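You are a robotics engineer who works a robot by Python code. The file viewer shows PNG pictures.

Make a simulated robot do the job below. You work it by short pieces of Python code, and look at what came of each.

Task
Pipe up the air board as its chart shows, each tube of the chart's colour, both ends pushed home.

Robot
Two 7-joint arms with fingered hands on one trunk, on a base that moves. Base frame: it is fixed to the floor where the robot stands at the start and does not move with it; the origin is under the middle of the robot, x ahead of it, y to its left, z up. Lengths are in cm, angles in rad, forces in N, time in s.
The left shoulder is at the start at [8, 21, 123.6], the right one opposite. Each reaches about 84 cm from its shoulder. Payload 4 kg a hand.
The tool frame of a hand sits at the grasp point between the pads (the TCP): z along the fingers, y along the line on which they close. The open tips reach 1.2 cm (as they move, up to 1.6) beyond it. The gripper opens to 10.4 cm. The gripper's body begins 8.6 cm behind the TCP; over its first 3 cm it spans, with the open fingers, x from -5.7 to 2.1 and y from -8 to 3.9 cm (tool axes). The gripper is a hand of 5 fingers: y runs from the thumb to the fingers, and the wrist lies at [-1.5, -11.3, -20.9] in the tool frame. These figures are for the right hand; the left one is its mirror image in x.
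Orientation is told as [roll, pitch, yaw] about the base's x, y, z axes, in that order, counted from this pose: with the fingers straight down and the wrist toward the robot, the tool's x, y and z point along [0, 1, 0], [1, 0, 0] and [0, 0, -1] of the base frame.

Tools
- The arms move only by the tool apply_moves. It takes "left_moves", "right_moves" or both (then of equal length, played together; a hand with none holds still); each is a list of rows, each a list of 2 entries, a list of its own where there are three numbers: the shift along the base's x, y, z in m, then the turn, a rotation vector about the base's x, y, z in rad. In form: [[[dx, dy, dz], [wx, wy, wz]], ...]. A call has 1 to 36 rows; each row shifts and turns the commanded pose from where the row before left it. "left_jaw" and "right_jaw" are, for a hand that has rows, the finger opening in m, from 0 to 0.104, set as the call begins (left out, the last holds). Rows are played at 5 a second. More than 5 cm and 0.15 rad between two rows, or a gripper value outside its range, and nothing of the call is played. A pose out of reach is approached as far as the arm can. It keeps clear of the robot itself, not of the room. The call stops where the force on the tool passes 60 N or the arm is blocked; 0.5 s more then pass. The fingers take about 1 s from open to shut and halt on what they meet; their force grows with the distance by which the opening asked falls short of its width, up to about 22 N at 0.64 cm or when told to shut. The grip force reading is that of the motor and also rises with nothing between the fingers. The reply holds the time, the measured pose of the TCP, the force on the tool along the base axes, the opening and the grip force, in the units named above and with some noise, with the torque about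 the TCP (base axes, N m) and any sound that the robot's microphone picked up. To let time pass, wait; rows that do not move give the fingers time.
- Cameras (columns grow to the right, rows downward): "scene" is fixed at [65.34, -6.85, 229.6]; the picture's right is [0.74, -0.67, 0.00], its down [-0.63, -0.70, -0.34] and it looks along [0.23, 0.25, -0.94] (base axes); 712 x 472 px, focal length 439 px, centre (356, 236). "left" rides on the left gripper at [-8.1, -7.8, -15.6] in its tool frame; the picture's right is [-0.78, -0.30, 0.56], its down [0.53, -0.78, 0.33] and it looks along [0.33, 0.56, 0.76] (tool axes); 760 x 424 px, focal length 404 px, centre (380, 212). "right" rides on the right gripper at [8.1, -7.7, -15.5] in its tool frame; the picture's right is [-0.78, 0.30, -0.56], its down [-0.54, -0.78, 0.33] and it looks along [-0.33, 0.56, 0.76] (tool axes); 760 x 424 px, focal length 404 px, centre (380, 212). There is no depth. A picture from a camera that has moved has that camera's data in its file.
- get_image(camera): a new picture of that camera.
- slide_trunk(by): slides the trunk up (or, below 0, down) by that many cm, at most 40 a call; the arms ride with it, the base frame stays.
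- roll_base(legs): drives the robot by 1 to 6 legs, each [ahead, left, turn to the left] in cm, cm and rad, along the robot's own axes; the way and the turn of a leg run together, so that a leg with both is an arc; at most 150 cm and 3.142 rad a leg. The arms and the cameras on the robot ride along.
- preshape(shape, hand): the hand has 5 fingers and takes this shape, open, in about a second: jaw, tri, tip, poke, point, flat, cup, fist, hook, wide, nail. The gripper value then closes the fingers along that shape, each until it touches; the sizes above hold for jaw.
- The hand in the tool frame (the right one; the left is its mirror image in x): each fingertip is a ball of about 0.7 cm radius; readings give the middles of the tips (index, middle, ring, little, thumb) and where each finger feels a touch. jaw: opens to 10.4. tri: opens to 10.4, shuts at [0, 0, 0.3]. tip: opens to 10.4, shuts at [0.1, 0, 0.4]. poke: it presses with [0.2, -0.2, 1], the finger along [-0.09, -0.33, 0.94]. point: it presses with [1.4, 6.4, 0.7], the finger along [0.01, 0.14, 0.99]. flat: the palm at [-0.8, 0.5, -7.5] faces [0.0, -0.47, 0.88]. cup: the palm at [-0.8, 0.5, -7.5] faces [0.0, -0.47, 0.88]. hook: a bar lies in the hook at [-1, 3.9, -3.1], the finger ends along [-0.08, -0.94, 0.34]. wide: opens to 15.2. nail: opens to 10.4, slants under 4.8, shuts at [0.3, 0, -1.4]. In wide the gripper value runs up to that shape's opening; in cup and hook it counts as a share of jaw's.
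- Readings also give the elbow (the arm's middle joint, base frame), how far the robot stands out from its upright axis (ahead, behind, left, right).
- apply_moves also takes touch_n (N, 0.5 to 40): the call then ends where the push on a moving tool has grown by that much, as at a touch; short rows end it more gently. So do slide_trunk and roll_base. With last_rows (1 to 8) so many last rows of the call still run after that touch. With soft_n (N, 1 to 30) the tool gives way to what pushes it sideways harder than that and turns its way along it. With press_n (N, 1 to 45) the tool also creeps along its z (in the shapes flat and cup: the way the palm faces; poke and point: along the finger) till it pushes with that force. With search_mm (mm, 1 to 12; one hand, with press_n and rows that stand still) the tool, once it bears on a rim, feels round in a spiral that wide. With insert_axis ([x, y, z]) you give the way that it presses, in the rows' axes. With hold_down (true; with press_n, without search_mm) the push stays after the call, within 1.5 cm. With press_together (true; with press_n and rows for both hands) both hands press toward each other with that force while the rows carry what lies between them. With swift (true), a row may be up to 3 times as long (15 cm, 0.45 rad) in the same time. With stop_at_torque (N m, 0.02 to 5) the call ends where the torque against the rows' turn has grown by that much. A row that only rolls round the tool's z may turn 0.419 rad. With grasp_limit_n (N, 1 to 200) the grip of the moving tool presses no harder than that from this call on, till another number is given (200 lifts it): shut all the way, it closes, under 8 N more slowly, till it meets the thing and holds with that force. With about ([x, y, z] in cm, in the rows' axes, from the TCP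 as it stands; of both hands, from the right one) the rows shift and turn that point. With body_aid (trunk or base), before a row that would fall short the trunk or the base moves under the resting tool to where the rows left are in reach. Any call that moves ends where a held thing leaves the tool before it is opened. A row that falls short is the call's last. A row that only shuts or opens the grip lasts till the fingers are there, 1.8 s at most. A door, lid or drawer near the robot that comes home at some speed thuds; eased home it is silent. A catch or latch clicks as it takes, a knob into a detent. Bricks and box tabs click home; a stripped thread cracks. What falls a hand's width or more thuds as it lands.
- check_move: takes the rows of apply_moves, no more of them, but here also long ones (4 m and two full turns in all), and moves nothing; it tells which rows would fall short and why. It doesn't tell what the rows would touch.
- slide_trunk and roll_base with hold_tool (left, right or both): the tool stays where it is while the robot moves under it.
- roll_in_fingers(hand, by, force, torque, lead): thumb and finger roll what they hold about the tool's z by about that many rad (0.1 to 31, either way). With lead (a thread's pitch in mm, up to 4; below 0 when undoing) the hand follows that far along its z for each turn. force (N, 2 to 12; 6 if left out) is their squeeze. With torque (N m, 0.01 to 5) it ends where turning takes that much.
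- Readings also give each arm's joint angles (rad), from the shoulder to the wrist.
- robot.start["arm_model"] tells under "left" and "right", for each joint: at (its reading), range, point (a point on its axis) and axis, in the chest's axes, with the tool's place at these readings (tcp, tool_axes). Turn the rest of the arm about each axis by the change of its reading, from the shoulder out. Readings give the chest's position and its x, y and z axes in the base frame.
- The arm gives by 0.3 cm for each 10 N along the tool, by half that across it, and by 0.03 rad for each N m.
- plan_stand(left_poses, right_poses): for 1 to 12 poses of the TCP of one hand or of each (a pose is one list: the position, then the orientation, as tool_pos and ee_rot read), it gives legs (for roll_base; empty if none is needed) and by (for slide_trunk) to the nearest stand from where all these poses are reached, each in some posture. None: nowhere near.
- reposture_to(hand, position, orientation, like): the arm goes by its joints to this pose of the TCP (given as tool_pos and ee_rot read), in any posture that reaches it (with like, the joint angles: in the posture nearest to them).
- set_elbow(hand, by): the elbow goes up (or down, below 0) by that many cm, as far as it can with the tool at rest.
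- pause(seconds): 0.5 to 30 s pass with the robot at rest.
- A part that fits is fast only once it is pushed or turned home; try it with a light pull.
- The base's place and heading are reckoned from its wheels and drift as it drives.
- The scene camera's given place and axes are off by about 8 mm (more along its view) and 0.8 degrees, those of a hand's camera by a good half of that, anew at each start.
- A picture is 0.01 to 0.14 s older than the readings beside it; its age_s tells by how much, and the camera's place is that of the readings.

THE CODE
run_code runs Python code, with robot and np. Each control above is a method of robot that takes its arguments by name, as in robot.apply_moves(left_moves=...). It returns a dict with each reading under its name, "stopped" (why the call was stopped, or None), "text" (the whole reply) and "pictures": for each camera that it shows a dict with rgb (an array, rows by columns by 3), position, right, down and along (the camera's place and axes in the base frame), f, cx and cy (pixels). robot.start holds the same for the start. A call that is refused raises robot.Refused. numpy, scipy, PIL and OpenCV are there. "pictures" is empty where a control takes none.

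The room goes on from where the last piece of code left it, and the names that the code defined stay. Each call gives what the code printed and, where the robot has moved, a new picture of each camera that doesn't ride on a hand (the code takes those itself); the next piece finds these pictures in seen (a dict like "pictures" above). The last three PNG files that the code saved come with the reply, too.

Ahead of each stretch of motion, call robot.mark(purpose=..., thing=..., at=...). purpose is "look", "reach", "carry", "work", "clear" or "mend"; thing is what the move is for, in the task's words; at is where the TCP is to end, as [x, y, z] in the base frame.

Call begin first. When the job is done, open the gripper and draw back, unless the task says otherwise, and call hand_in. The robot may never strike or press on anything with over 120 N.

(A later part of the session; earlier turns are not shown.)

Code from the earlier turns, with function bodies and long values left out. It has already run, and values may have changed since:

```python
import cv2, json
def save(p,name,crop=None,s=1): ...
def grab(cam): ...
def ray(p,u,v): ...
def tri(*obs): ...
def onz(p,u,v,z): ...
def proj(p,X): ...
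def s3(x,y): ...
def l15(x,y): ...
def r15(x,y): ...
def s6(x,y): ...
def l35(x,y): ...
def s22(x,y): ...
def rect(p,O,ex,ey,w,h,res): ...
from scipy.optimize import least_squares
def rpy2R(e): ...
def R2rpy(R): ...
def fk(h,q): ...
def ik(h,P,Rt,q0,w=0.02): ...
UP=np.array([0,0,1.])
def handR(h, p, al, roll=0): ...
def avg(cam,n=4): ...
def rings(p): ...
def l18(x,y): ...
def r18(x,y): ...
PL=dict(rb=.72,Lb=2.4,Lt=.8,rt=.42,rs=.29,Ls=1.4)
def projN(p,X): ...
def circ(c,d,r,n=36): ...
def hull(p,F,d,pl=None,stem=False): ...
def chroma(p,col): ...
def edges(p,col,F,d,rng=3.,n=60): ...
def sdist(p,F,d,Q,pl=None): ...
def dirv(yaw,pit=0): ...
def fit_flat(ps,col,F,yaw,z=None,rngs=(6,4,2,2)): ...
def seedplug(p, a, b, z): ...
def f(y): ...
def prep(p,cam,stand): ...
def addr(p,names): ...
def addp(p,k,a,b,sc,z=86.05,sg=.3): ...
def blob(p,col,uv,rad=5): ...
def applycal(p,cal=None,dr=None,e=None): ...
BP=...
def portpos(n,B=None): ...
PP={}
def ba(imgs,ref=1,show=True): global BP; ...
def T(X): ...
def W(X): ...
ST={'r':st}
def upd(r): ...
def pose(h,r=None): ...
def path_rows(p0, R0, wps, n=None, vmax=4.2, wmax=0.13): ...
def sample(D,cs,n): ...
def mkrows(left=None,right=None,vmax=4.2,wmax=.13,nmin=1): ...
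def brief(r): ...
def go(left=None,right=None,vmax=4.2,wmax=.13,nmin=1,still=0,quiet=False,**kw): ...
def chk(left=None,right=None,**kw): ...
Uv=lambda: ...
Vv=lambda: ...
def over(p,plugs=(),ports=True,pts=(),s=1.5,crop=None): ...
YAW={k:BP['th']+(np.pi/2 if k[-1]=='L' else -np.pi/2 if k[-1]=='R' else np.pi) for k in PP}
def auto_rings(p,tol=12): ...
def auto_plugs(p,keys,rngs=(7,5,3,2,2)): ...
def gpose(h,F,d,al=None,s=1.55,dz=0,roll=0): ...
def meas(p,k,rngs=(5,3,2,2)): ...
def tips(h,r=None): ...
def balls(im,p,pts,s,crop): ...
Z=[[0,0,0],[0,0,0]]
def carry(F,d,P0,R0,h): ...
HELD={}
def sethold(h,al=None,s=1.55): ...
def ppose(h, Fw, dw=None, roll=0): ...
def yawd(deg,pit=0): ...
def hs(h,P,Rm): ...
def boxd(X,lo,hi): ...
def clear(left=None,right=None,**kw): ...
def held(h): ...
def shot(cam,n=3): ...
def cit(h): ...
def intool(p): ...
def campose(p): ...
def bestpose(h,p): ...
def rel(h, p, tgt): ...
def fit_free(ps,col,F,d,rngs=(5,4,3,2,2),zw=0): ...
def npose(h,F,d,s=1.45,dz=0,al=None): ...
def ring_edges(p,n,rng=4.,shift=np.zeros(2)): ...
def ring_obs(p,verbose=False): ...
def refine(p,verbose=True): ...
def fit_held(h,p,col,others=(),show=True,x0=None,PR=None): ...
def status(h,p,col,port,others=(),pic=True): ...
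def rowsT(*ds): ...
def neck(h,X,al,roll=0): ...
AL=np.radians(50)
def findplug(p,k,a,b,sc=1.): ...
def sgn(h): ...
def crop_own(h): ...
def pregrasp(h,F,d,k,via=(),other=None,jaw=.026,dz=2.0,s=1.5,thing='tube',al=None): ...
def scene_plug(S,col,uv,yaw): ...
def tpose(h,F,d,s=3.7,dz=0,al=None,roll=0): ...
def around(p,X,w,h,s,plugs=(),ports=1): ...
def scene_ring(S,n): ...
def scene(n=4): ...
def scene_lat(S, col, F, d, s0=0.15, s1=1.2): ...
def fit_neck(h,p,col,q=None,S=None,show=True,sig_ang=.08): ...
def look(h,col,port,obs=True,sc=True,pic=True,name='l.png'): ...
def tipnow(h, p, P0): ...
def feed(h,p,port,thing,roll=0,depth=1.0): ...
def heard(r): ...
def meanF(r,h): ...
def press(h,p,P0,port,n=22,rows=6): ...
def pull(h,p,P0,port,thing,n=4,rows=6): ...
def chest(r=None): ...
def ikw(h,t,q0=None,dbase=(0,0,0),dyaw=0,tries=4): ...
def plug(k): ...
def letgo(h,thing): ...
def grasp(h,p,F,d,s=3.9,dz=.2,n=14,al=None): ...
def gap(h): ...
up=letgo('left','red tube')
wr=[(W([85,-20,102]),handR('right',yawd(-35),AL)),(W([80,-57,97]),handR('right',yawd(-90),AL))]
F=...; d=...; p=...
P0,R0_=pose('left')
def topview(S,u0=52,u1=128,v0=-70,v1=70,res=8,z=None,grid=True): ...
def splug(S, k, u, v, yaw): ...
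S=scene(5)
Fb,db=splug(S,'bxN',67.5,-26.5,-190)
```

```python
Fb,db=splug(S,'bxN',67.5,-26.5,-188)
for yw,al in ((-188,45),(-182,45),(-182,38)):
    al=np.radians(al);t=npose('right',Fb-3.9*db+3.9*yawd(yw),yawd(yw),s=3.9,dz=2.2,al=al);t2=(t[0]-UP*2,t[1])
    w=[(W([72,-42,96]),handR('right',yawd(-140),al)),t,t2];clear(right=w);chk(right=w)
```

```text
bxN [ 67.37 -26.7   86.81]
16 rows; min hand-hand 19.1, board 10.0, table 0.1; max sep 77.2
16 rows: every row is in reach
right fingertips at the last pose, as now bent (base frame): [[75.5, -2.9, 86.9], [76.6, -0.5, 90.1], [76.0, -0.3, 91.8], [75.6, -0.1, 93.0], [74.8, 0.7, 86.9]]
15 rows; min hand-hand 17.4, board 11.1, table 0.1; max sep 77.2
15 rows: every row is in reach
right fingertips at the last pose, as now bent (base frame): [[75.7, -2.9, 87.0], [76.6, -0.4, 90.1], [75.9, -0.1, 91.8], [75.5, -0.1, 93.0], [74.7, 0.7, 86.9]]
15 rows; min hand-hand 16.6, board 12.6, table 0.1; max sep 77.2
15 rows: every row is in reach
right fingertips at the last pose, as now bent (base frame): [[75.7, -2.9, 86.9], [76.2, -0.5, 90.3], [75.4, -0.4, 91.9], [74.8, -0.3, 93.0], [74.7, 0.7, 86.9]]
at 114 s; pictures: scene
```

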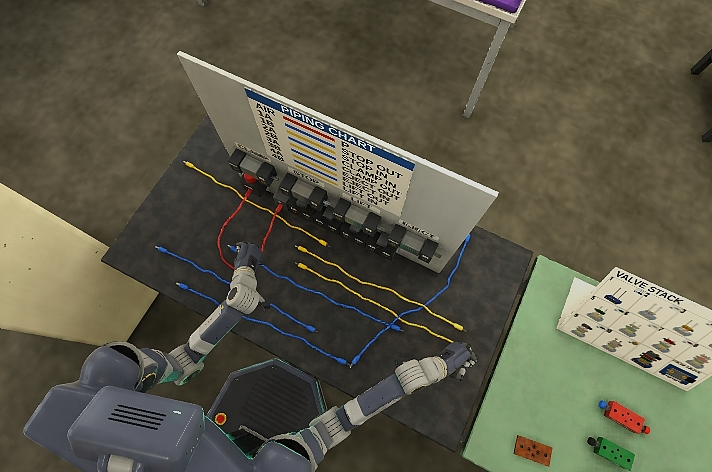

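```python
a45=np.radians(45)
p,F,d=pregrasp('right',Fb,db,'bxN',via=[(W([72,-42,96]),handR('right',yawd(-140),a45))],jaw=.02,dz=2.2,s=3.9,thing='blue tube for 3A',al=a45)
save(over(p,[(F,d)],0,s=2,crop=(200,120,470,400)),'l.png')
```

```text
15 rows; min hand-hand 19.1, board 10.0, table 2.1; max sep 77.1
t 117.9 stopped: None
  left [79.98 21.16 94.59] F [ 0.15 -0.16 -0.9 ] open 0.0 grip 13.9 elb [42.43 18.16 93.63] q [-0.1   0.19 -0.28  1.87 -0.8  -1.42 -0.2 ]
  right [ 68.68 -27.3   88.05] F [-0.36  0.46  0.  ] open 1.96 grip 0.1 elb [ 55.27  -7.6  104.53] q [-0.69  0.91  1.24  1.08 -1.7  -2.01  0.96]
  > right joints allow a turn about the tool's z of: [0.524, -3.491]
right no rings
bxN [ 67.41 -26.56  86.81] yaw -195.4 41 0.43
at 118 s; pictures: scene, l.png
```

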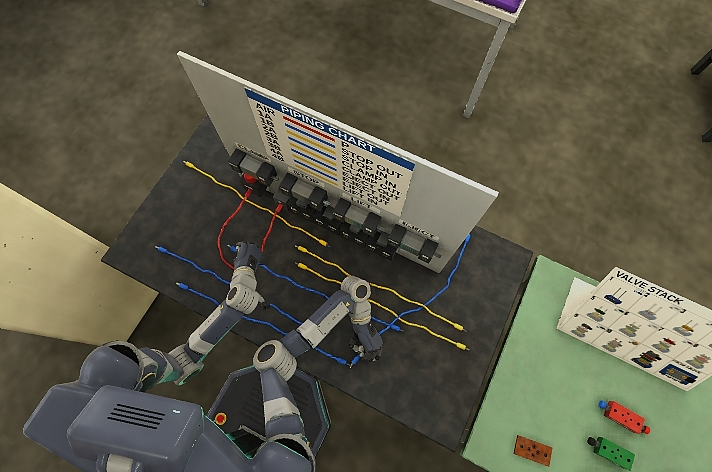

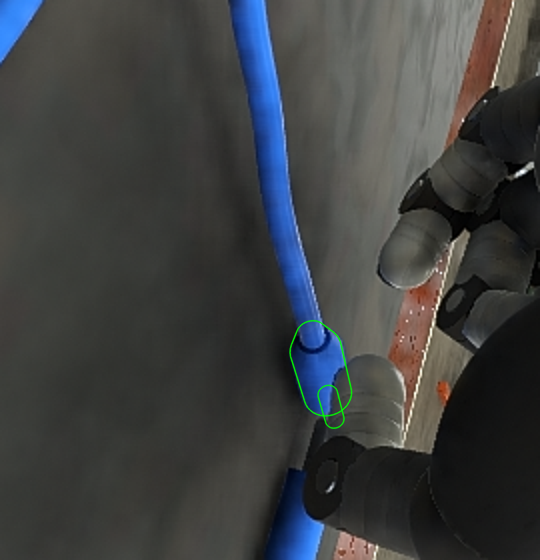

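```python
d2=yawd(-189);N=F-3.9*d
r=grasp('right',p,N+3.9*d2,d2,al=a45)
P0,R0_=pose('right')
robot.mark(purpose='carry',thing='blue tube for 3A',at=W([91.5,-6,99]).tolist())
w=[(P0+UP*3,R0_),(W([72,-31,99]),handR('right',yawd(-150),a45)),(W([80,-28,106]),handR('right',yawd(-85),a45)),(W([86,-16,104]),handR('right',yawd(-20),a45))]
clear(right=w);chk(right=w)
r=go(right=w,vmax=3.5,wmax=.13);print(gap('right'))
S=scene(3);save(topview(S,55,128,-65,30,9),'s.png')
```

```text
grasp None gap 1.61 [ 0.58  0.53 -1.45] [ 0.35 -1.08 -1.53] grip 13.7 F [ 0.09 -0.28  1.56]
26 rows; min hand-hand 10.8, board 10.0, table 2.0; max sep 53.0
26 rows: every row is in reach
right fingertips at the last pose, as now bent (base frame): [[84.8, 15.8, 104.4], [83.1, 15.0, 108.0], [83.7, 14.7, 109.8], [84.1, 14.5, 111.0], [84.9, 14.3, 104.6]]
t 126.4 stopped: None
  left [79.9  21.26 94.62] F [ 0.82 -0.09  0.4 ] open 0.0 grip 13.8 elb [42.43 18.16 93.63] q [-0.1   0.19 -0.28  1.87 -0.8  -1.42 -0.2 ]
  right [ 86.17 -15.76 103.71] F [-0.03 -0.09 -0.2 ] open 0.01 grip 6.2 elb [ 50.36  -2.45 105.9 ] q [-0.99  0.97  1.28  1.94 -0.18 -1.55 -2.04]
  > right joints allow a turn about the tool's z of: [4.014, -1.396]
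(1.57, -5.89)
at 126 s; pictures: scene, s.png
```

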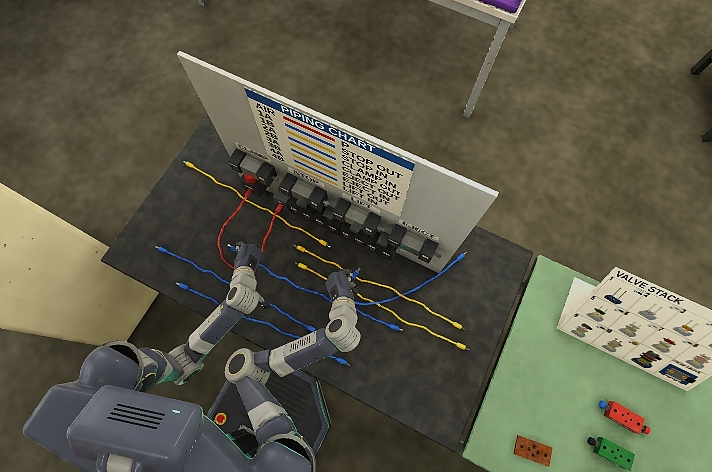

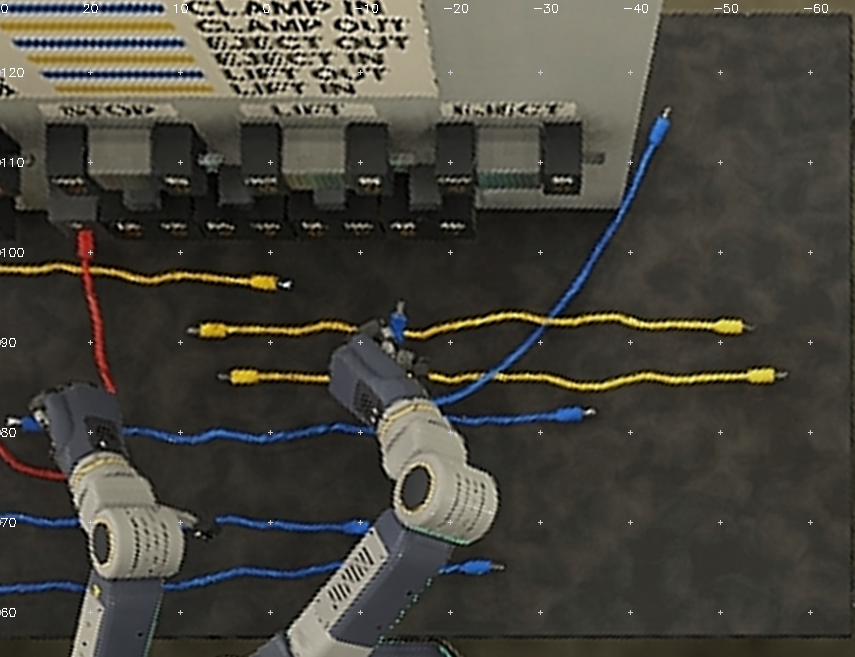

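```python
def obspose(h,port,dv=19,du=-8.5,dz=5,yaw=5,al=None):
    X=T(portpos(port));s=-1 if h=='right' else 1
    return (W([X[0]+du,X[1]+s*dv,X[2]+dz]),handR(h,yawd(-s*yaw),AL if al is None else al))
def front(h,port,roll=0,du=3.0): return ppose(h,portpos(port)-Uv()*du,roll=np.radians(roll))
wl=[ppose('left',W([88,19,97]),yawd(35)),front('left','1A',-8)]
wr=[obspose('right','1A')]
o=clear(wl,wr);chk(wl,wr)
robot.mark(purpose='carry',thing='blue tube for 1A',at=wl[-1][0].tolist())
r=go(wl,wr,vmax=3.5,wmax=.12);print(gap('left'),gap('right'))
p,e=look('left','b','1A')
```

```text
13 rows; min hand-hand 9.1, board 5.4, table 7.0; max sep 38.0
13 rows: every row is in reach
left fingertips at the last pose, as now bent (base frame): [[82.9, 43.9, 93.7], [80.3, 43.2, 97.6], [80.9, 43.2, 99.3], [81.2, 43.3, 100.7], [82.3, 45.2, 94.1]]
right fingertips at the last pose, as now bent (base frame): [[86.5, 26.2, 99.6], [84.4, 24.4, 103.5], [85.1, 24.4, 105.1], [85.4, 24.6, 106.5], [87.2, 24.8, 99.8]]
t 129.7 stopped: None
  left [94.28 12.89 93.16] F [-0.53  0.3  -0.2 ] open 0.0 grip 13.9 elb [51.23 21.55 96.38] q [ 0.24  0.52 -0.22  1.43  0.72 -1.21 -1.96]
  right [91.54 -6.07 99.16] F [ 0.36 -0.46  0.3 ] open 0.01 grip 5.8 elb [ 52.29  -4.25 105.11] q [-0.89  0.93  1.24  1.56  0.09 -1.5  -2.33]
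  > left joints allow a turn about the tool's z of: [3.491, -1.222]
  > right joints allow a turn about the tool's z of: [1.92, -3.491]
(1.61, -5.81) (1.57, -5.89)
left pitch 2.0 yaw -0.6 up -0.01 lat 0.02 s 4.05 [38] scene -0.08 (100)
 tip-port [-1.67  0.12  0.  ] dir yaw 0.4 pitch 2.5 rings 7 8
at 130 s; pictures: scene, l.png
```

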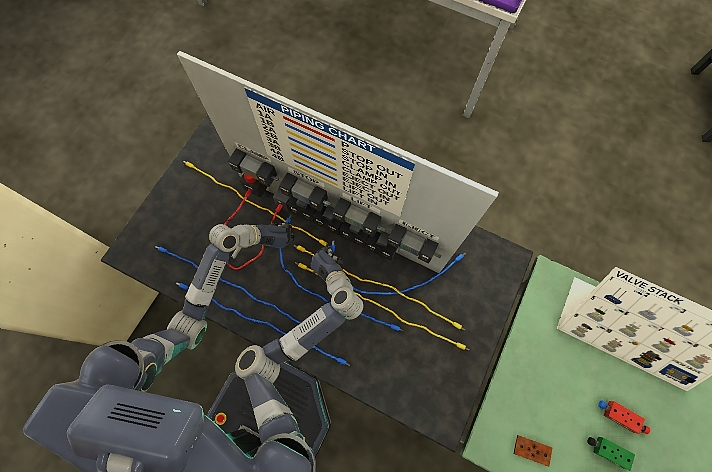

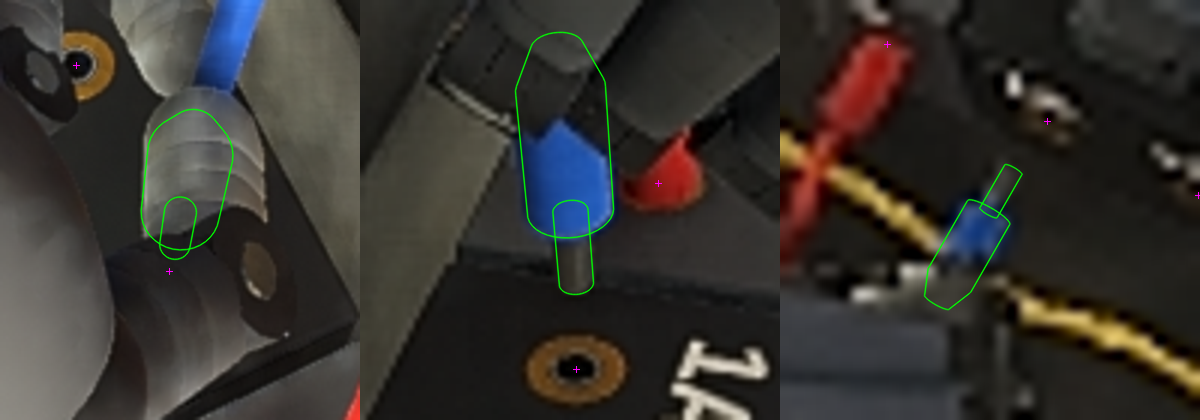

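```python
DONE=['P','AIR']
def insert(h,p,port,thing,roll=0):
    r,e,P0=feed(h,p,port,thing,np.radians(roll));ok=False
    if e[0]>.45:
        r=press(h,p,P0,port);ok=any('snap' in x for x in heard(r))
        if ok:
            r=pull(h,p,P0,port,thing);ok=T(np.array(r[h+'_force']))[0]>2
    if ok: DONE.append(port)
    print('OK' if ok else 'NOT HOME',port)
    q=refine(shot('left' if h=='right' else 'right',2),False);home=(portpos(port),Uv());save(around(q,home[0],70,70,5,[home]),'h.png')
    return ok,P0
ok,P0=insert('left',p,'1A','blue tube into 1A',-8)
```

```text
feed stopped in row 7 (left hand): the force on the tool changed by as much as was asked; the commanded pose now lies on the row's line, as far along as the tool got tip-port [ 0.09 -0.06 -0.12] F [-4.28 -1.18 -0.9 ]
NOT HOME 1A
at 132 s; pictures: scene, h.png
```

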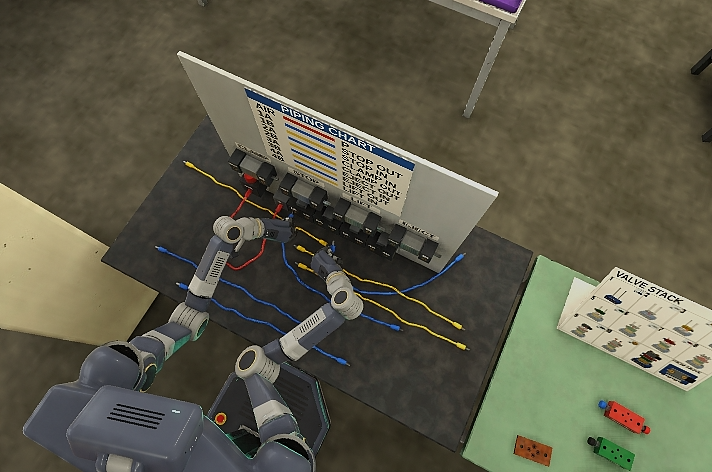

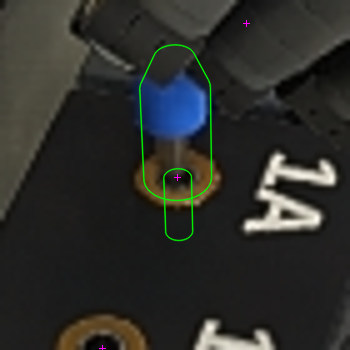

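```python
p,e=look('left','b','1A')
```

```text
left pitch 1.6 yaw -3.6 up -0.06 lat -0.00 s 3.97 [37] scene -0.12 (85)
 tip-port [-0.05  0.23 -0.13] dir yaw 2.9 pitch -0.2 rings 8 8
at 132 s; pictures: l.png
```

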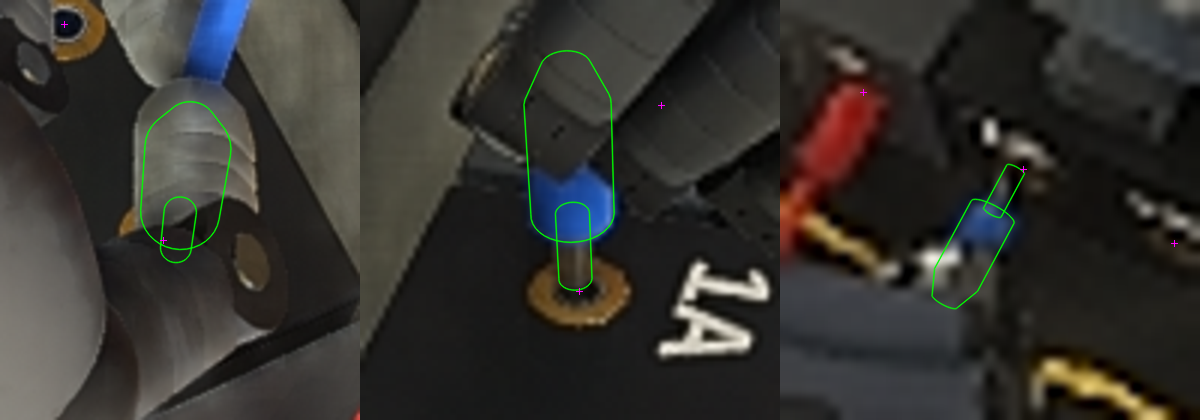

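```python
def refeed(h,p,port,e,thing,k=.8):
    P0=pose(h);robot.mark(purpose='work',thing=thing,at=P0[0].tolist());F=T(np.array(ST['r'][h+'_force']))[0];b=min(0,F)*.055-.12
    r=upd(robot.apply_moves(**{h+'_moves':rowsT([b,-e[1]*k/2,-e[2]*k/2],[0,-e[1]*k/2,-e[2]*k/2],*[[.23,0,0]]*5)},touch_n=6-min(0,F)));e=T(tipnow(h,p,P0))-T(portpos(port))
    print('feed',r['stopped'],'tip-port',e,'F',T(np.array(r[h+'_force'])));return r,e,P0
def finish(h,p,P0,port,thing,e):
    ok=False
    if e[0]>.45:
        r=press(h,p,P0,port);ok=any('snap' in x for x in heard(r))
        if ok:
            r=pull(h,p,P0,port,thing);ok=T(np.array(r[h+'_force']))[0]>2
    if ok: DONE.append(port)
    print('OK' if ok else 'NOT HOME',port)
    q=refine(shot('left' if h=='right' else 'right',2),False);home=(portpos(port),Uv());save(around(q,home[0],70,70,5,[home]),'h.png');return ok
r,e,P0=refeed('left',p,'1A',e,'blue tube into 1A')
ok=finish('left',p,P0,'1A','blue tube into 1A',e)
```

```text
feed stopped in row 7 (left hand): the force on the tool changed by as much as was asked; the commanded pose now lies on the row's line, as far along as the tool got tip-port [ 0.08 -0.3   0.11] F [-7.   -1.02  0.8 ]
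NOT HOME 1A
at 134 s; pictures: scene, h.png
```

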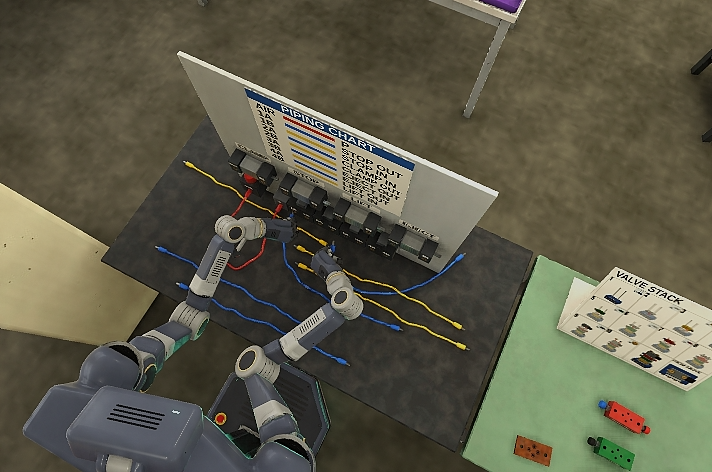

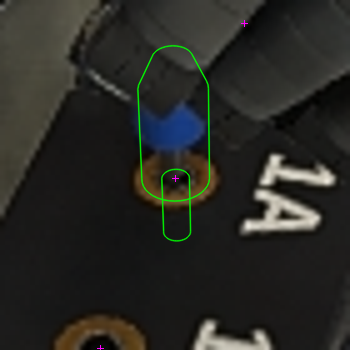

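```python
p,e=look('left','b','1A')
q=refine(shot('right',6));pw=(campose(p)[0]+campose(p)[1]@HELD['left']['F'],campose(p)[1]@HELD['left']['d'])
g=dict(q);g['rgb']=np.clip((q['rgb']/255.)**.6*300,0,255).astype(np.uint8)
save(np.hstack([around(g,portpos('1A')-Uv()*.8,40,40,15,[],0),around(g,portpos('1A')-Uv()*.8,40,40,15,[pw])]),'h.png')
```

```text
left pitch -1.0 yaw -7.6 up -0.02 lat -0.05 s 3.95 [29] scene -0.25 (76)
 tip-port [ 0.07  0.17 -0.14] dir yaw 7.0 pitch -2.4 rings 8 8
right ['1A', '1B', '2A', '2B', '3A', '3B', 'CLAMP_OUT', 'CLAMP_IN'] e [ 0.05 -0.09  0.01] res 0.37
at 134 s; pictures: l.png, h.png
```

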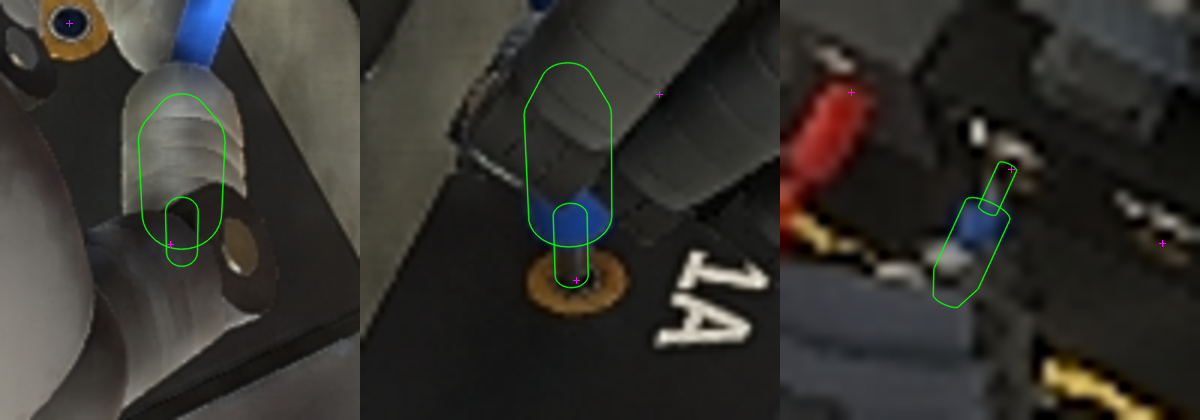

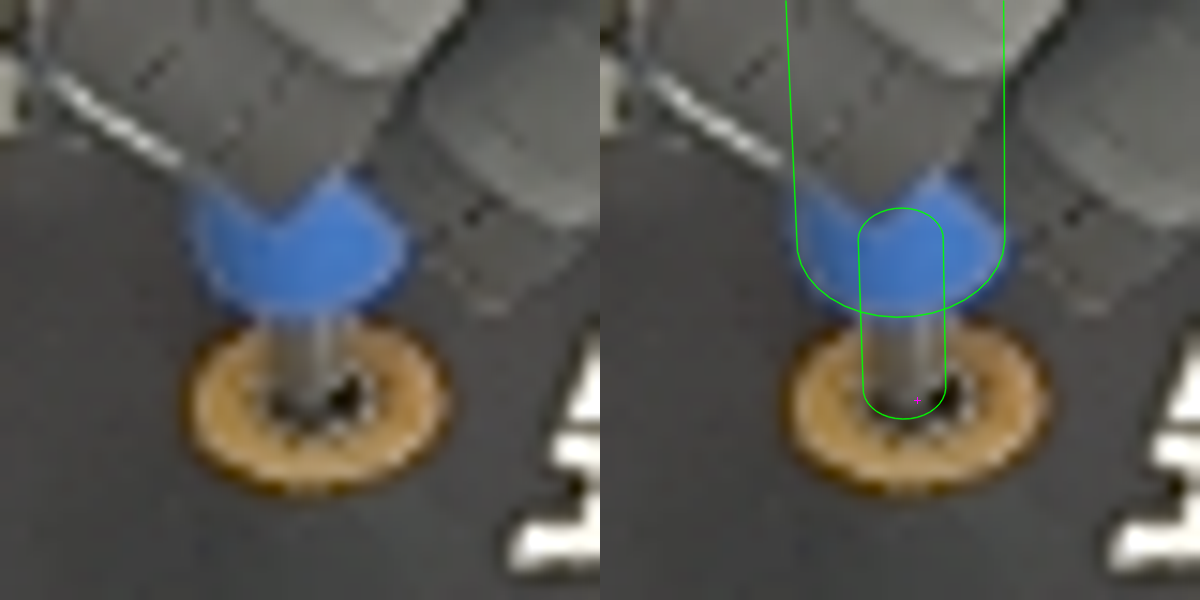

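```python
r=upd(robot.apply_moves(left_moves=rowsT([-.45,0,0],[-.4,0,0])));print(T(np.array(r['left_force'])))
p,e=look('left','b','1A')
```

```text
[-0.34 -0.62  0.2 ]
left pitch 2.1 yaw -2.2 up -0.05 lat 0.02 s 4.15 [39] scene -0.47 (94)
 tip-port [-0.21 -0.22  0.06] dir yaw 1.4 pitch -0.2 rings 7 8
at 136 s; pictures: scene, l.png
```

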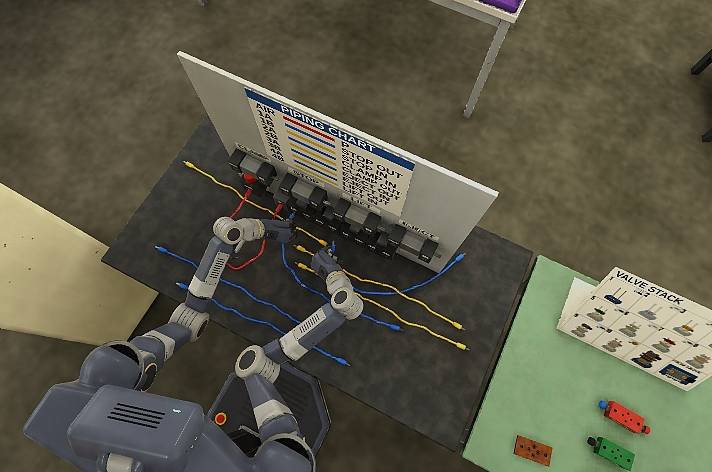

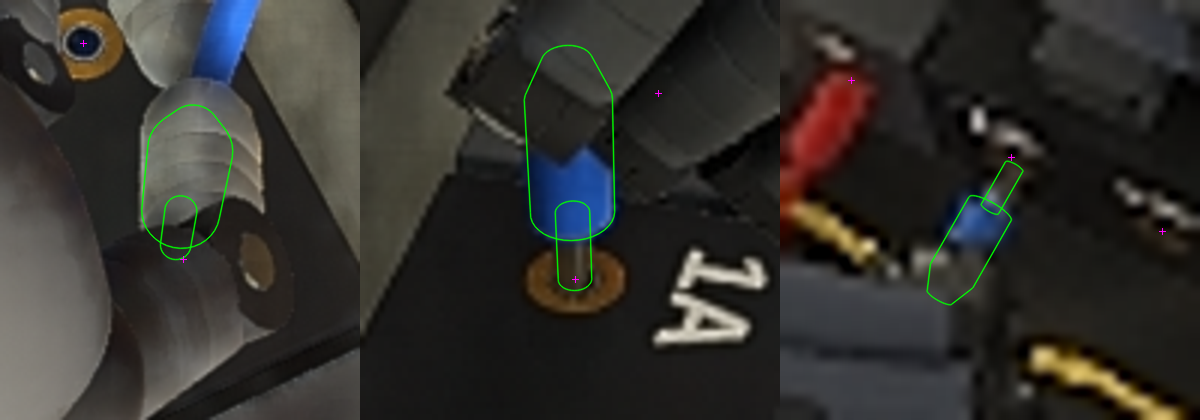

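```python
def nudgefeed(h,p,port,e,thing,touch=5):
    P0=pose(h);robot.mark(purpose='work',thing=thing,at=(P0[0]+Uv()*(1.4-e[0])).tolist());L_=1.0-e[0];n=int(np.ceil(L_/.25))
    r=upd(robot.apply_moves(**{h+'_moves':rowsT([0,-e[1],-e[2]],[0,0,0],*[[L_/n,0,0]]*n)},touch_n=touch));e=T(tipnow(h,p,P0))-T(portpos(port))
    print('feed',r['stopped'] and r['stopped'][:18],'tip-port',e,'F',T(np.array(r[h+'_force'])));return r,e,P0
r,e,P0=nudgefeed('left',p,'1A',np.array([-.21,-.17,.05]),'blue tube into 1A')
ok=finish('left',p,P0,'1A','blue tube into 1A',e)
```

```text
feed stopped in row 7 ( tip-port [ 0.96 -0.13 -0.1 ] F [-1.44 -0.42 -1.  ]
press None ['heard: snap'] tip-port [ 2.03 -0.01 -0.25] F [-13.17   1.6    0.4 ] open 0.0
pull None [] tip-port [ 1.19  0.13 -0.03] F [4.36 0.83 0.9 ] mean [0.02 0.53 0.17]
OK 1A
at 141 s; pictures: scene, h.png
```

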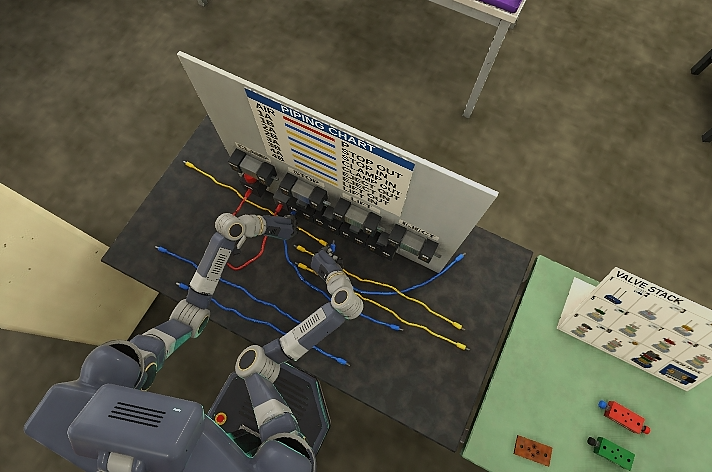

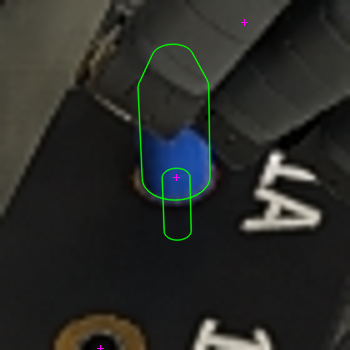

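```python
def fit_neck(h,p,col,q=None,S=None,show=True,sig_ang=.1,first=False):
    H=HELD[h];Rh=handR(h,Uv(),H['al']);d0=Rh.T@Uv();n0=Rh.T@UP;yv=np.array([0,1.,0]);c0=H['c0'];P,Rm=campose(p);s0=H['s']
    def mk(x):
        d=d0*np.cos(x[0])+np.sin(x[0])*n0+x[1]*yv;d/=np.linalg.norm(d);return c0+x[2]*n0+x[3]*yv+x[4]*d,d
    def wk(x): F,d=mk(x);return P+Rm@F,Rm@d
    x=np.array(H.get('x',[0,0,0,0,s0]),float);ps=[z for z in (q,) if z is not None];so=None;Qo=np.zeros((0,2))
    for it,rng in enumerate((8,6,4,3,2,2,2)):
        Fw,dw=wk(x);Q=[edges(z,col,Fw,dw,rng,n=90) for z in ps]
        for i,z in enumerate(ps):
            a=proj(z,Fw-dw*1.1);ax=proj(z,Fw)-a;Q[i]=Q[i][(Q[i]-a)@ax>0]
        if it>=3:   # own camera: the plug's upper outline beside the thumb
            Qo=edges(p,col,Fw,dw,3.,n=120);a=proj(p,Fw-dw*2.0);ax=proj(p,Fw)-a;upv=proj(p,Fw+Rm@n0)-proj(p,Fw);side=np.array([ax[1],-ax[0]]);side*=np.sign(side@upv)/np.linalg.norm(side)
            Qo=Qo[((Qo-a)@ax>0)&((Qo-a)@side>7)]
            if len(Qo)<6: Qo=Qo[:0]
        if S is not None:
            so=scene_lat(S,col,Fw,dw,.1,.9)
            if so[3]<45: so=None
        def f(y):
            Fw,dw=wk(y);o=[sdist(z,Fw,dw,e)/.7 for z,e in zip(ps,Q)]+[sdist(p,Fw,dw,Qo)/1.5]
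            if so is not None: o.append([((proj(S,Fw-so[2]*dw)-so[0])@so[1])/.3])
            return np.r_[np.concatenate(o),y[0]/sig_ang,y[1]/sig_ang,y[2]/.12,y[3]/.1,(y[4]-s0)/H.get('ss',.15)]
        def rho(z):
            m=len(z)-5;o=np.vstack([np.log1p(z),1/(1+z),-1/(1+z)**2]);o[0,m:]=z[m:];o[1,m:]=1;o[2,m:]=0;return o
        r=least_squares(f,x,loss=rho,f_scale=3 if rng>2 else 1.5);x=r.x
    F,d=mk(x);H.update(F=F,d=d,x=x)
    if show: print(h,'pitch %.1f yaw %.1f up %.2f lat %.2f s %.2f'%(np.degrees(x[0]),np.degrees(x[1]),*x[2:]),[len(z) for z in Q],'own',len(Qo),'scene',None if so is None else '%.2f (%d)'%(r.fun[-6]*.3,so[3]))
    return wk(x)
HELD['right']['s']=4.0
p,e=look('right','b','3A')
```

```text
right pitch 1.4 yaw 11.4 up 0.01 lat 0.06 s 4.00 [0] own 0 scene -0.21 (105)
 tip-port [-4.53  1.36  6.27] dir yaw 15.9 pitch 6.0 rings 7 8
at 141 s; pictures: l.png
```

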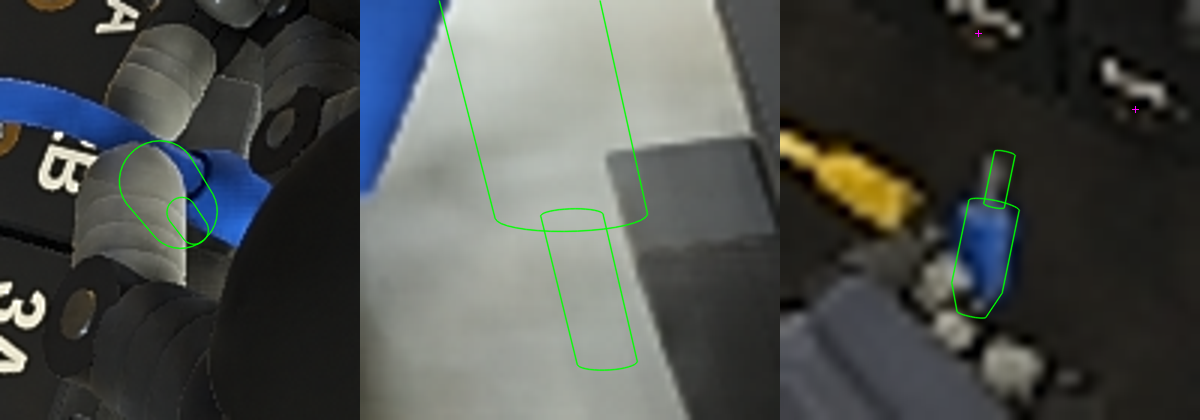

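```python
p=refine(shot('right'),False);q=refine(shot('left'),False)
P,Rm=campose(p);H=HELD['right'];best=None
Rh=handR('right',Uv(),H['al']);d0=Rh.T@Uv();n0=Rh.T@UP
d=d0*np.cos(.65)+n0*np.sin(.65);F=H['c0']+4*d
save(np.hstack([around(p,P+Rm@F,160,140,3.5,[(P+Rm@F,Rm@d)]),around(q,P+Rm@F,140,140,3.5,[(P+Rm@F,Rm@d)])]),'l.png')
Fw,dw=fit_free([p,q],'b',P+Rm@F,Rm@d,rngs=(12,10,8,6,4,2,2));print(Rm.T@(Fw-P),Rm.T@dw)
save(np.hstack([around(p,Fw,160,140,3.5,[(Fw,dw)]),around(q,Fw,140,140,3.5,[(Fw,dw)])]),'h.png')
```

```text
F [ 93.49  -5.7  102.3 ] yaw 9.0 pitch 37.4 [31, 39] 0.29
[-3.64  0.2  -0.58] [-0.98  0.06  0.21]
at 141 s; pictures: l.png, h.png
```

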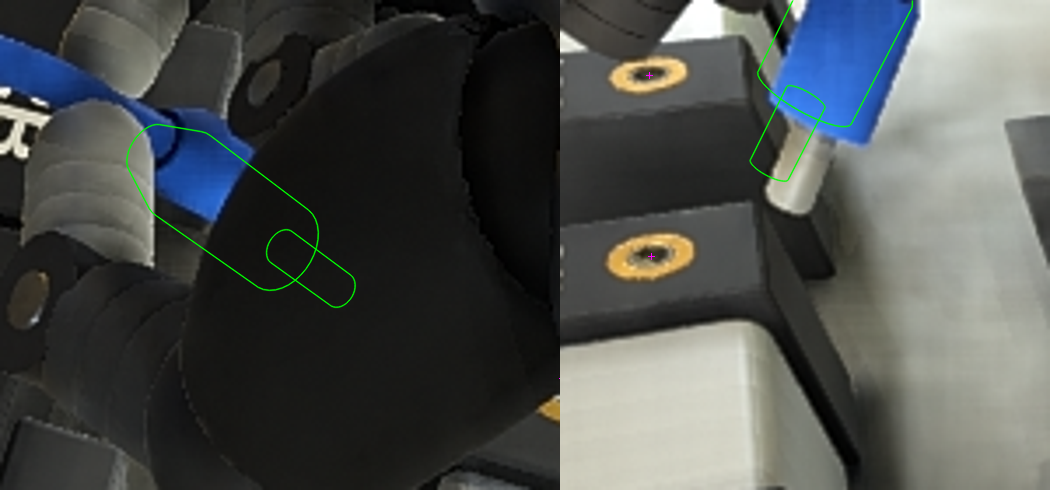

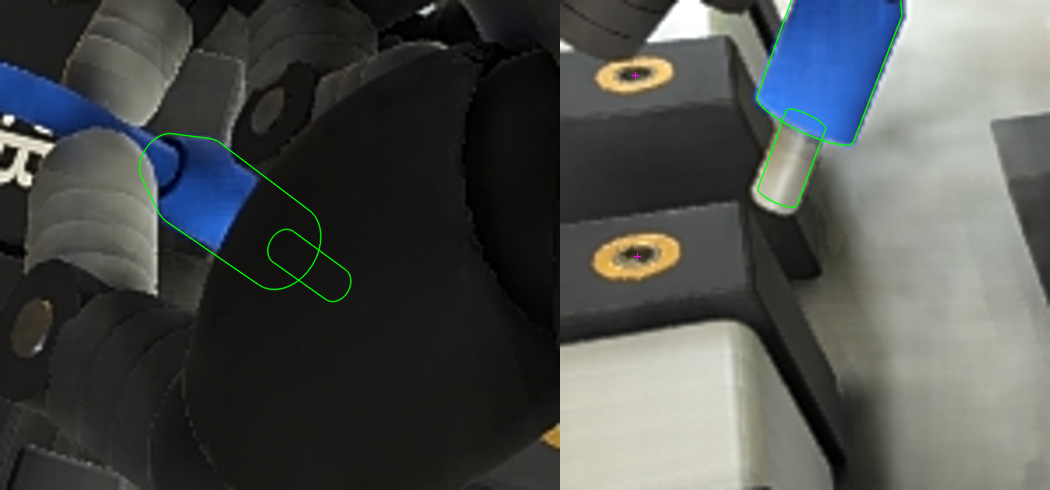

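```python
PL.update(rs=.29,Ls=1.45)
Ft=Rm.T@(Fw-P);dt=Rm.T@dw
HELD['right']=dict(al=np.arcsin(dt[2]),s=4.05,c0=Ft-4.05*dt,F=Ft,d=dt,x=np.array([0,dt[1],0,0,4.05]));print(HELD['right']['c0'])
up=letgo('left','blue tube for 1A')
wl=[up,obspose('left','3A')];wr=[front('right','3A',8,2.6)]
clear(wl,wr);chk(wl,wr)
robot.mark(purpose='carry',thing='blue tube for 3A',at=wr[-1][0].tolist())
r=go(wl,wr,vmax=2.5,wmax=.1)
p,e=look('right','b','3A')
```

```text
[ 0.31 -0.03 -1.44]
7 rows; min hand-hand 7.7, board 1.7, table 7.0; max sep 20.0
7 rows: every row is in reach
left fingertips at the last pose, as now bent (base frame): [[80.7, 42.0, 99.8], [78.3, 43.6, 102.7], [78.6, 44.1, 104.5], [78.8, 44.2, 105.9], [79.6, 45.5, 99.8]]
right fingertips at the last pose, as now bent (base frame): [[89.5, 27.2, 94.0], [90.1, 26.0, 98.6], [91.7, 26.0, 99.5], [92.7, 26.2, 100.3], [90.0, 25.7, 94.0]]
t 144.3 stopped: None
  left [91.7  12.94 99.07] F [ 1.04 -0.07 -0.4 ] open 2.07 grip 0.1 elb [52.66 22.68 97.3 ] q [ 0.3   0.57 -0.16  1.53  0.91 -1.42 -1.93]
  right [93.96 -6.16 92.68] F [-0.07  0.67 -0.3 ] open 0.01 grip 6.2 elb [ 62.06  -9.48 110.99] q [-0.5   1.15  1.2   0.89 -0.21 -1.58 -1.87]
  > left joints allow a turn about the tool's z of: [3.665, -1.396]
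  > right joints allow a turn about the tool's z of: [1.745, -0.698]
right pitch 0.2 yaw 2.5 up -0.05 lat -0.01 s 4.16 [39] own 9 scene None
 tip-port [-1.19 -0.16 -0.01] dir yaw -1.1 pitch 0.2 rings 4 7
at 144 s; pictures: scene, l.png
```

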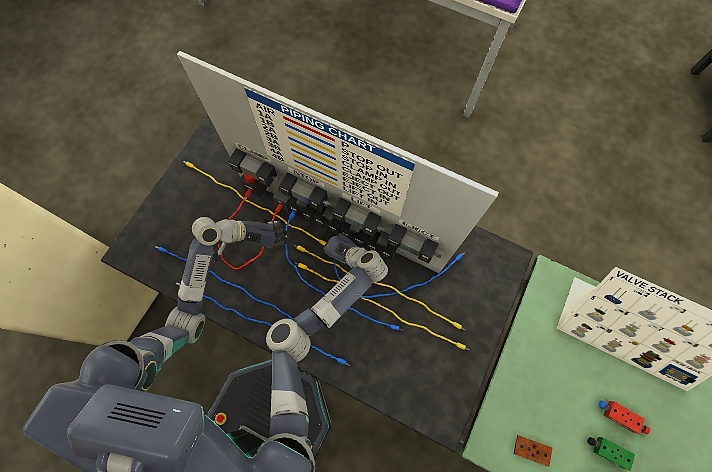

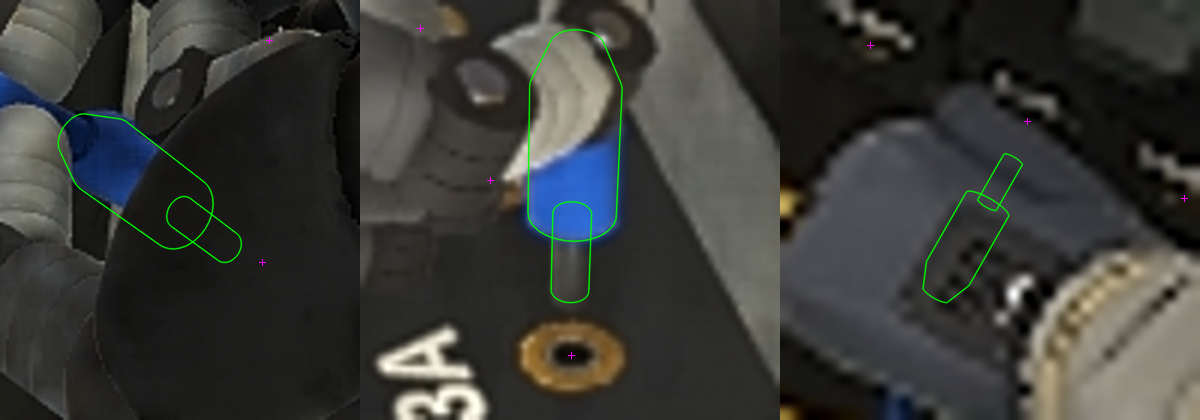

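```python
p=refine(shot('right'),False);q=refine(shot('left'),False);P,Rm=campose(p);H=HELD['right']
Fw,dw=fit_free([p,q],'b',P+Rm@H['F'],Rm@H['d'],rngs=(3,2,2));e2=T(Fw+1.4*dw)-T(portpos('3A'));print(e2,Rm.T@(Fw-P)-H['F'])
save(np.hstack([around(p,Fw-dw,100,100,5,[(Fw,dw)]),around(q,Fw,62,62,8.07,[(Fw,dw)])])[:500],'l.png')
```

```text
F [97.54 -6.49 94.  ] yaw -6.0 pitch -1.4 [26, 30] 0.30
[-1.15 -0.4  -0.1 ] [-0.05 -0.11  0.04]
at 144 s; pictures: l.png
```

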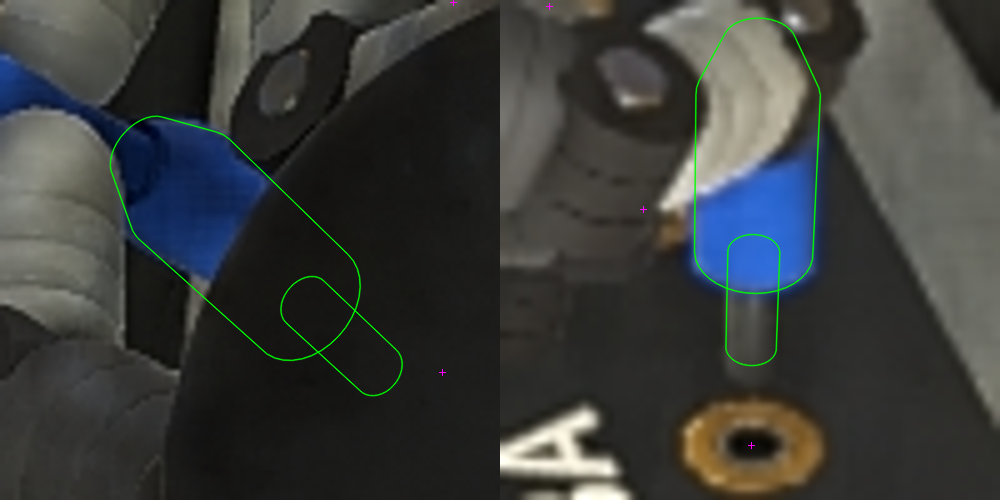

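```python
PL.update(Ls=1.5)
def nudgefeed(h,p,port,e,thing,touch=5,depth=1.0):
    P0=pose(h);robot.mark(purpose='work',thing=thing,at=(P0[0]+Uv()*(1.4-e[0])).tolist());L_=depth-e[0];n=int(np.ceil(L_/.25))
    r=upd(robot.apply_moves(**{h+'_moves':rowsT([L_/n,-e[1],-e[2]] if e[0]<-.6 else [0,-e[1],-e[2]],*[[L_/n,0,0]]*(n-(e[0]<-.6)))},touch_n=touch));e=T(tipnow(h,p,P0))-T(portpos(port))
    print('feed',r['stopped'] and r['stopped'][:18],'tip-port',e,'F',T(np.array(r[h+'_force'])),[l for l in r['text'].split('\n') if l.startswith(h+'_touch')]);return r,e,P0
r,e,P0=nudgefeed('right',p,'3A',np.array([-1.17,-.15,-.02]),'blue tube into 3A',depth=.8)
q=refine(shot('left',2),False);home=(portpos('3A'),Uv());save(around(q,home[0],130,90,5,[home]),'h.png')
```

```text
feed stopped in row 8 ( tip-port [ 0.36  0.   -0.18] F [-3.08 -0.24 -0.2 ] []
at 147 s; pictures: scene, h.png
```

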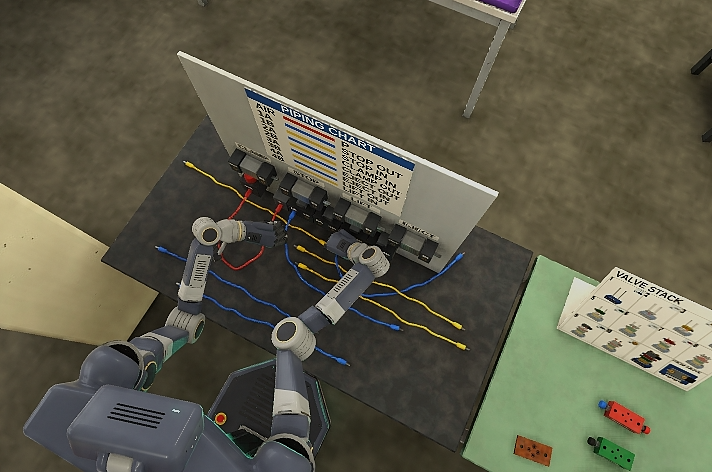

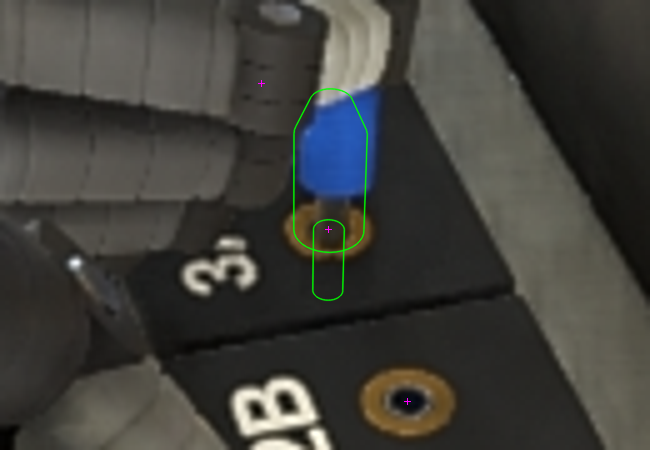

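```python
p,e=look('right','b','3A',sc=False);print(T(campose(p)[0]+campose(p)[1]@HELD['right']['c0'])-T(portpos('3A')))
```

```text
right pitch 1.5 yaw 1.5 up -0.06 lat 0.01 s 4.05 [41] own 9 scene None
 tip-port [ 0.18 -0.11 -0.09] dir yaw -2.2 pitch 1.4 rings 2 7
[-5.26  0.08 -0.17]
at 147 s; pictures: l.png
```

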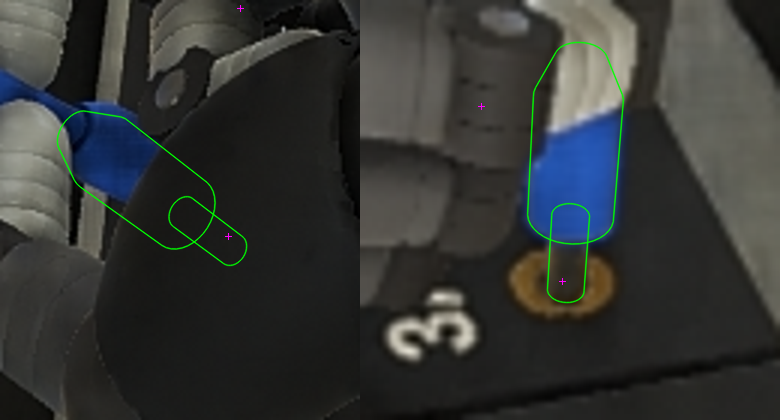

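```python
P0=pose('right')
r=upd(robot.apply_moves(right_moves=[Z]*2,press_n=9,search_mm=3,insert_axis=Uv().tolist()));brief(r);print(T(tipnow('right',p,P0))-T(portpos('3A')))
p,e=look('right','b','3A',sc=False);print(T(campose(p)[0]+campose(p)[1]@HELD['right']['c0'])-T(portpos('3A')))
```

```text
t 163.5 stopped: None
  left [91.66 12.92 99.09] F [-1.16 -0.53 -0.7 ] open 2.07 grip 0.1 elb [52.46 22.66 97.52] q [ 0.3   0.57 -0.16  1.53  0.91 -1.41 -1.93]
  right [95.57 -5.99 92.36] F [-5.97 -0.55 -0.9 ] open 0.02 grip 14.4 elb [ 63.09 -11.22 110.94] q [-0.43  1.17  1.15  0.76 -0.18 -1.52 -1.85]
  > left_mean force: [-0.04, 0.01, 0.02]
  > right_mean force: [-4.67, -2.27, -0.28]
  > right joints allow a turn about the tool's z of: [3.142, -0.524]
  > the right tool went since the first touch: [0.09, -0.06, -0.26]
[ 0.24 -0.08 -0.26]
right pitch 2.7 yaw 0.8 up -0.03 lat -0.02 s 4.11 [33] own 7 scene None
 tip-port [ 0.31 -0.3  -0.17] dir yaw -2.8 pitch 2.4 rings 4 7
[-5.18 -0.01 -0.37]
at 163 s; pictures: scene, l.png
```

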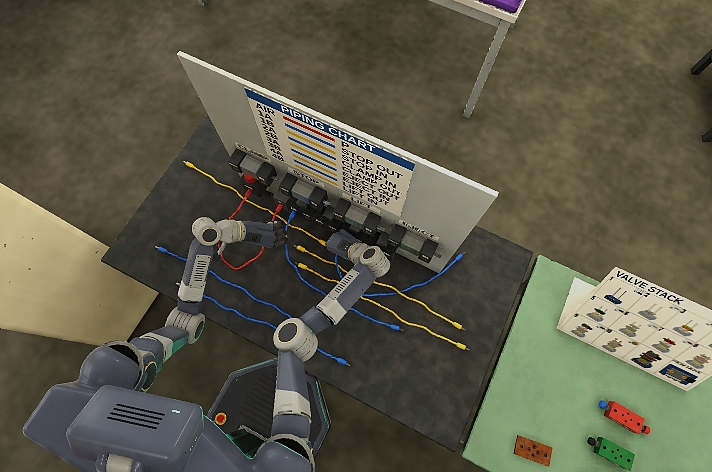

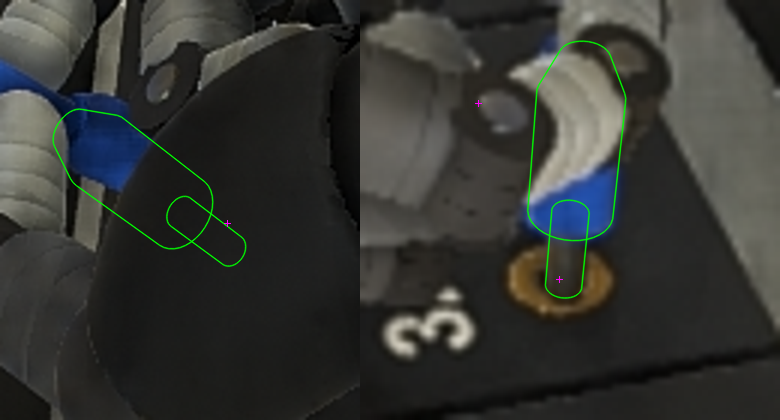

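```python
r=upd(robot.apply_moves(right_moves=rowsT([-.45,0,.15],[-.4,0,.2],[0,0,0])));print(T(np.array(r['right_force'])))
def gam(q): g=dict(q);g['rgb']=np.clip((q['rgb']/255.)**.6*300,0,255).astype(np.uint8);return g
p,e=look('right','b','3A',sc=False);pw=(campose(p)[0]+campose(p)[1]@HELD['right']['F'],campose(p)[1]@HELD['right']['d'])
q=refine(shot('left',6),False)
save(np.hstack([around(gam(q),portpos('3A')-Uv()*1,44,44,11,[],0),around(gam(q),portpos('3A')-Uv()*1,44,44,11,[pw])]),'h.png')
```

```text
[-0.48 -0.14  0.4 ]
right pitch -0.6 yaw 2.9 up -0.05 lat -0.00 s 4.21 [40] own 8 scene None
 tip-port [-0.18 -0.1  -0.13] dir yaw -0.4 pitch -0.7 rings 6 7
at 165 s; pictures: scene, l.png, h.png
```

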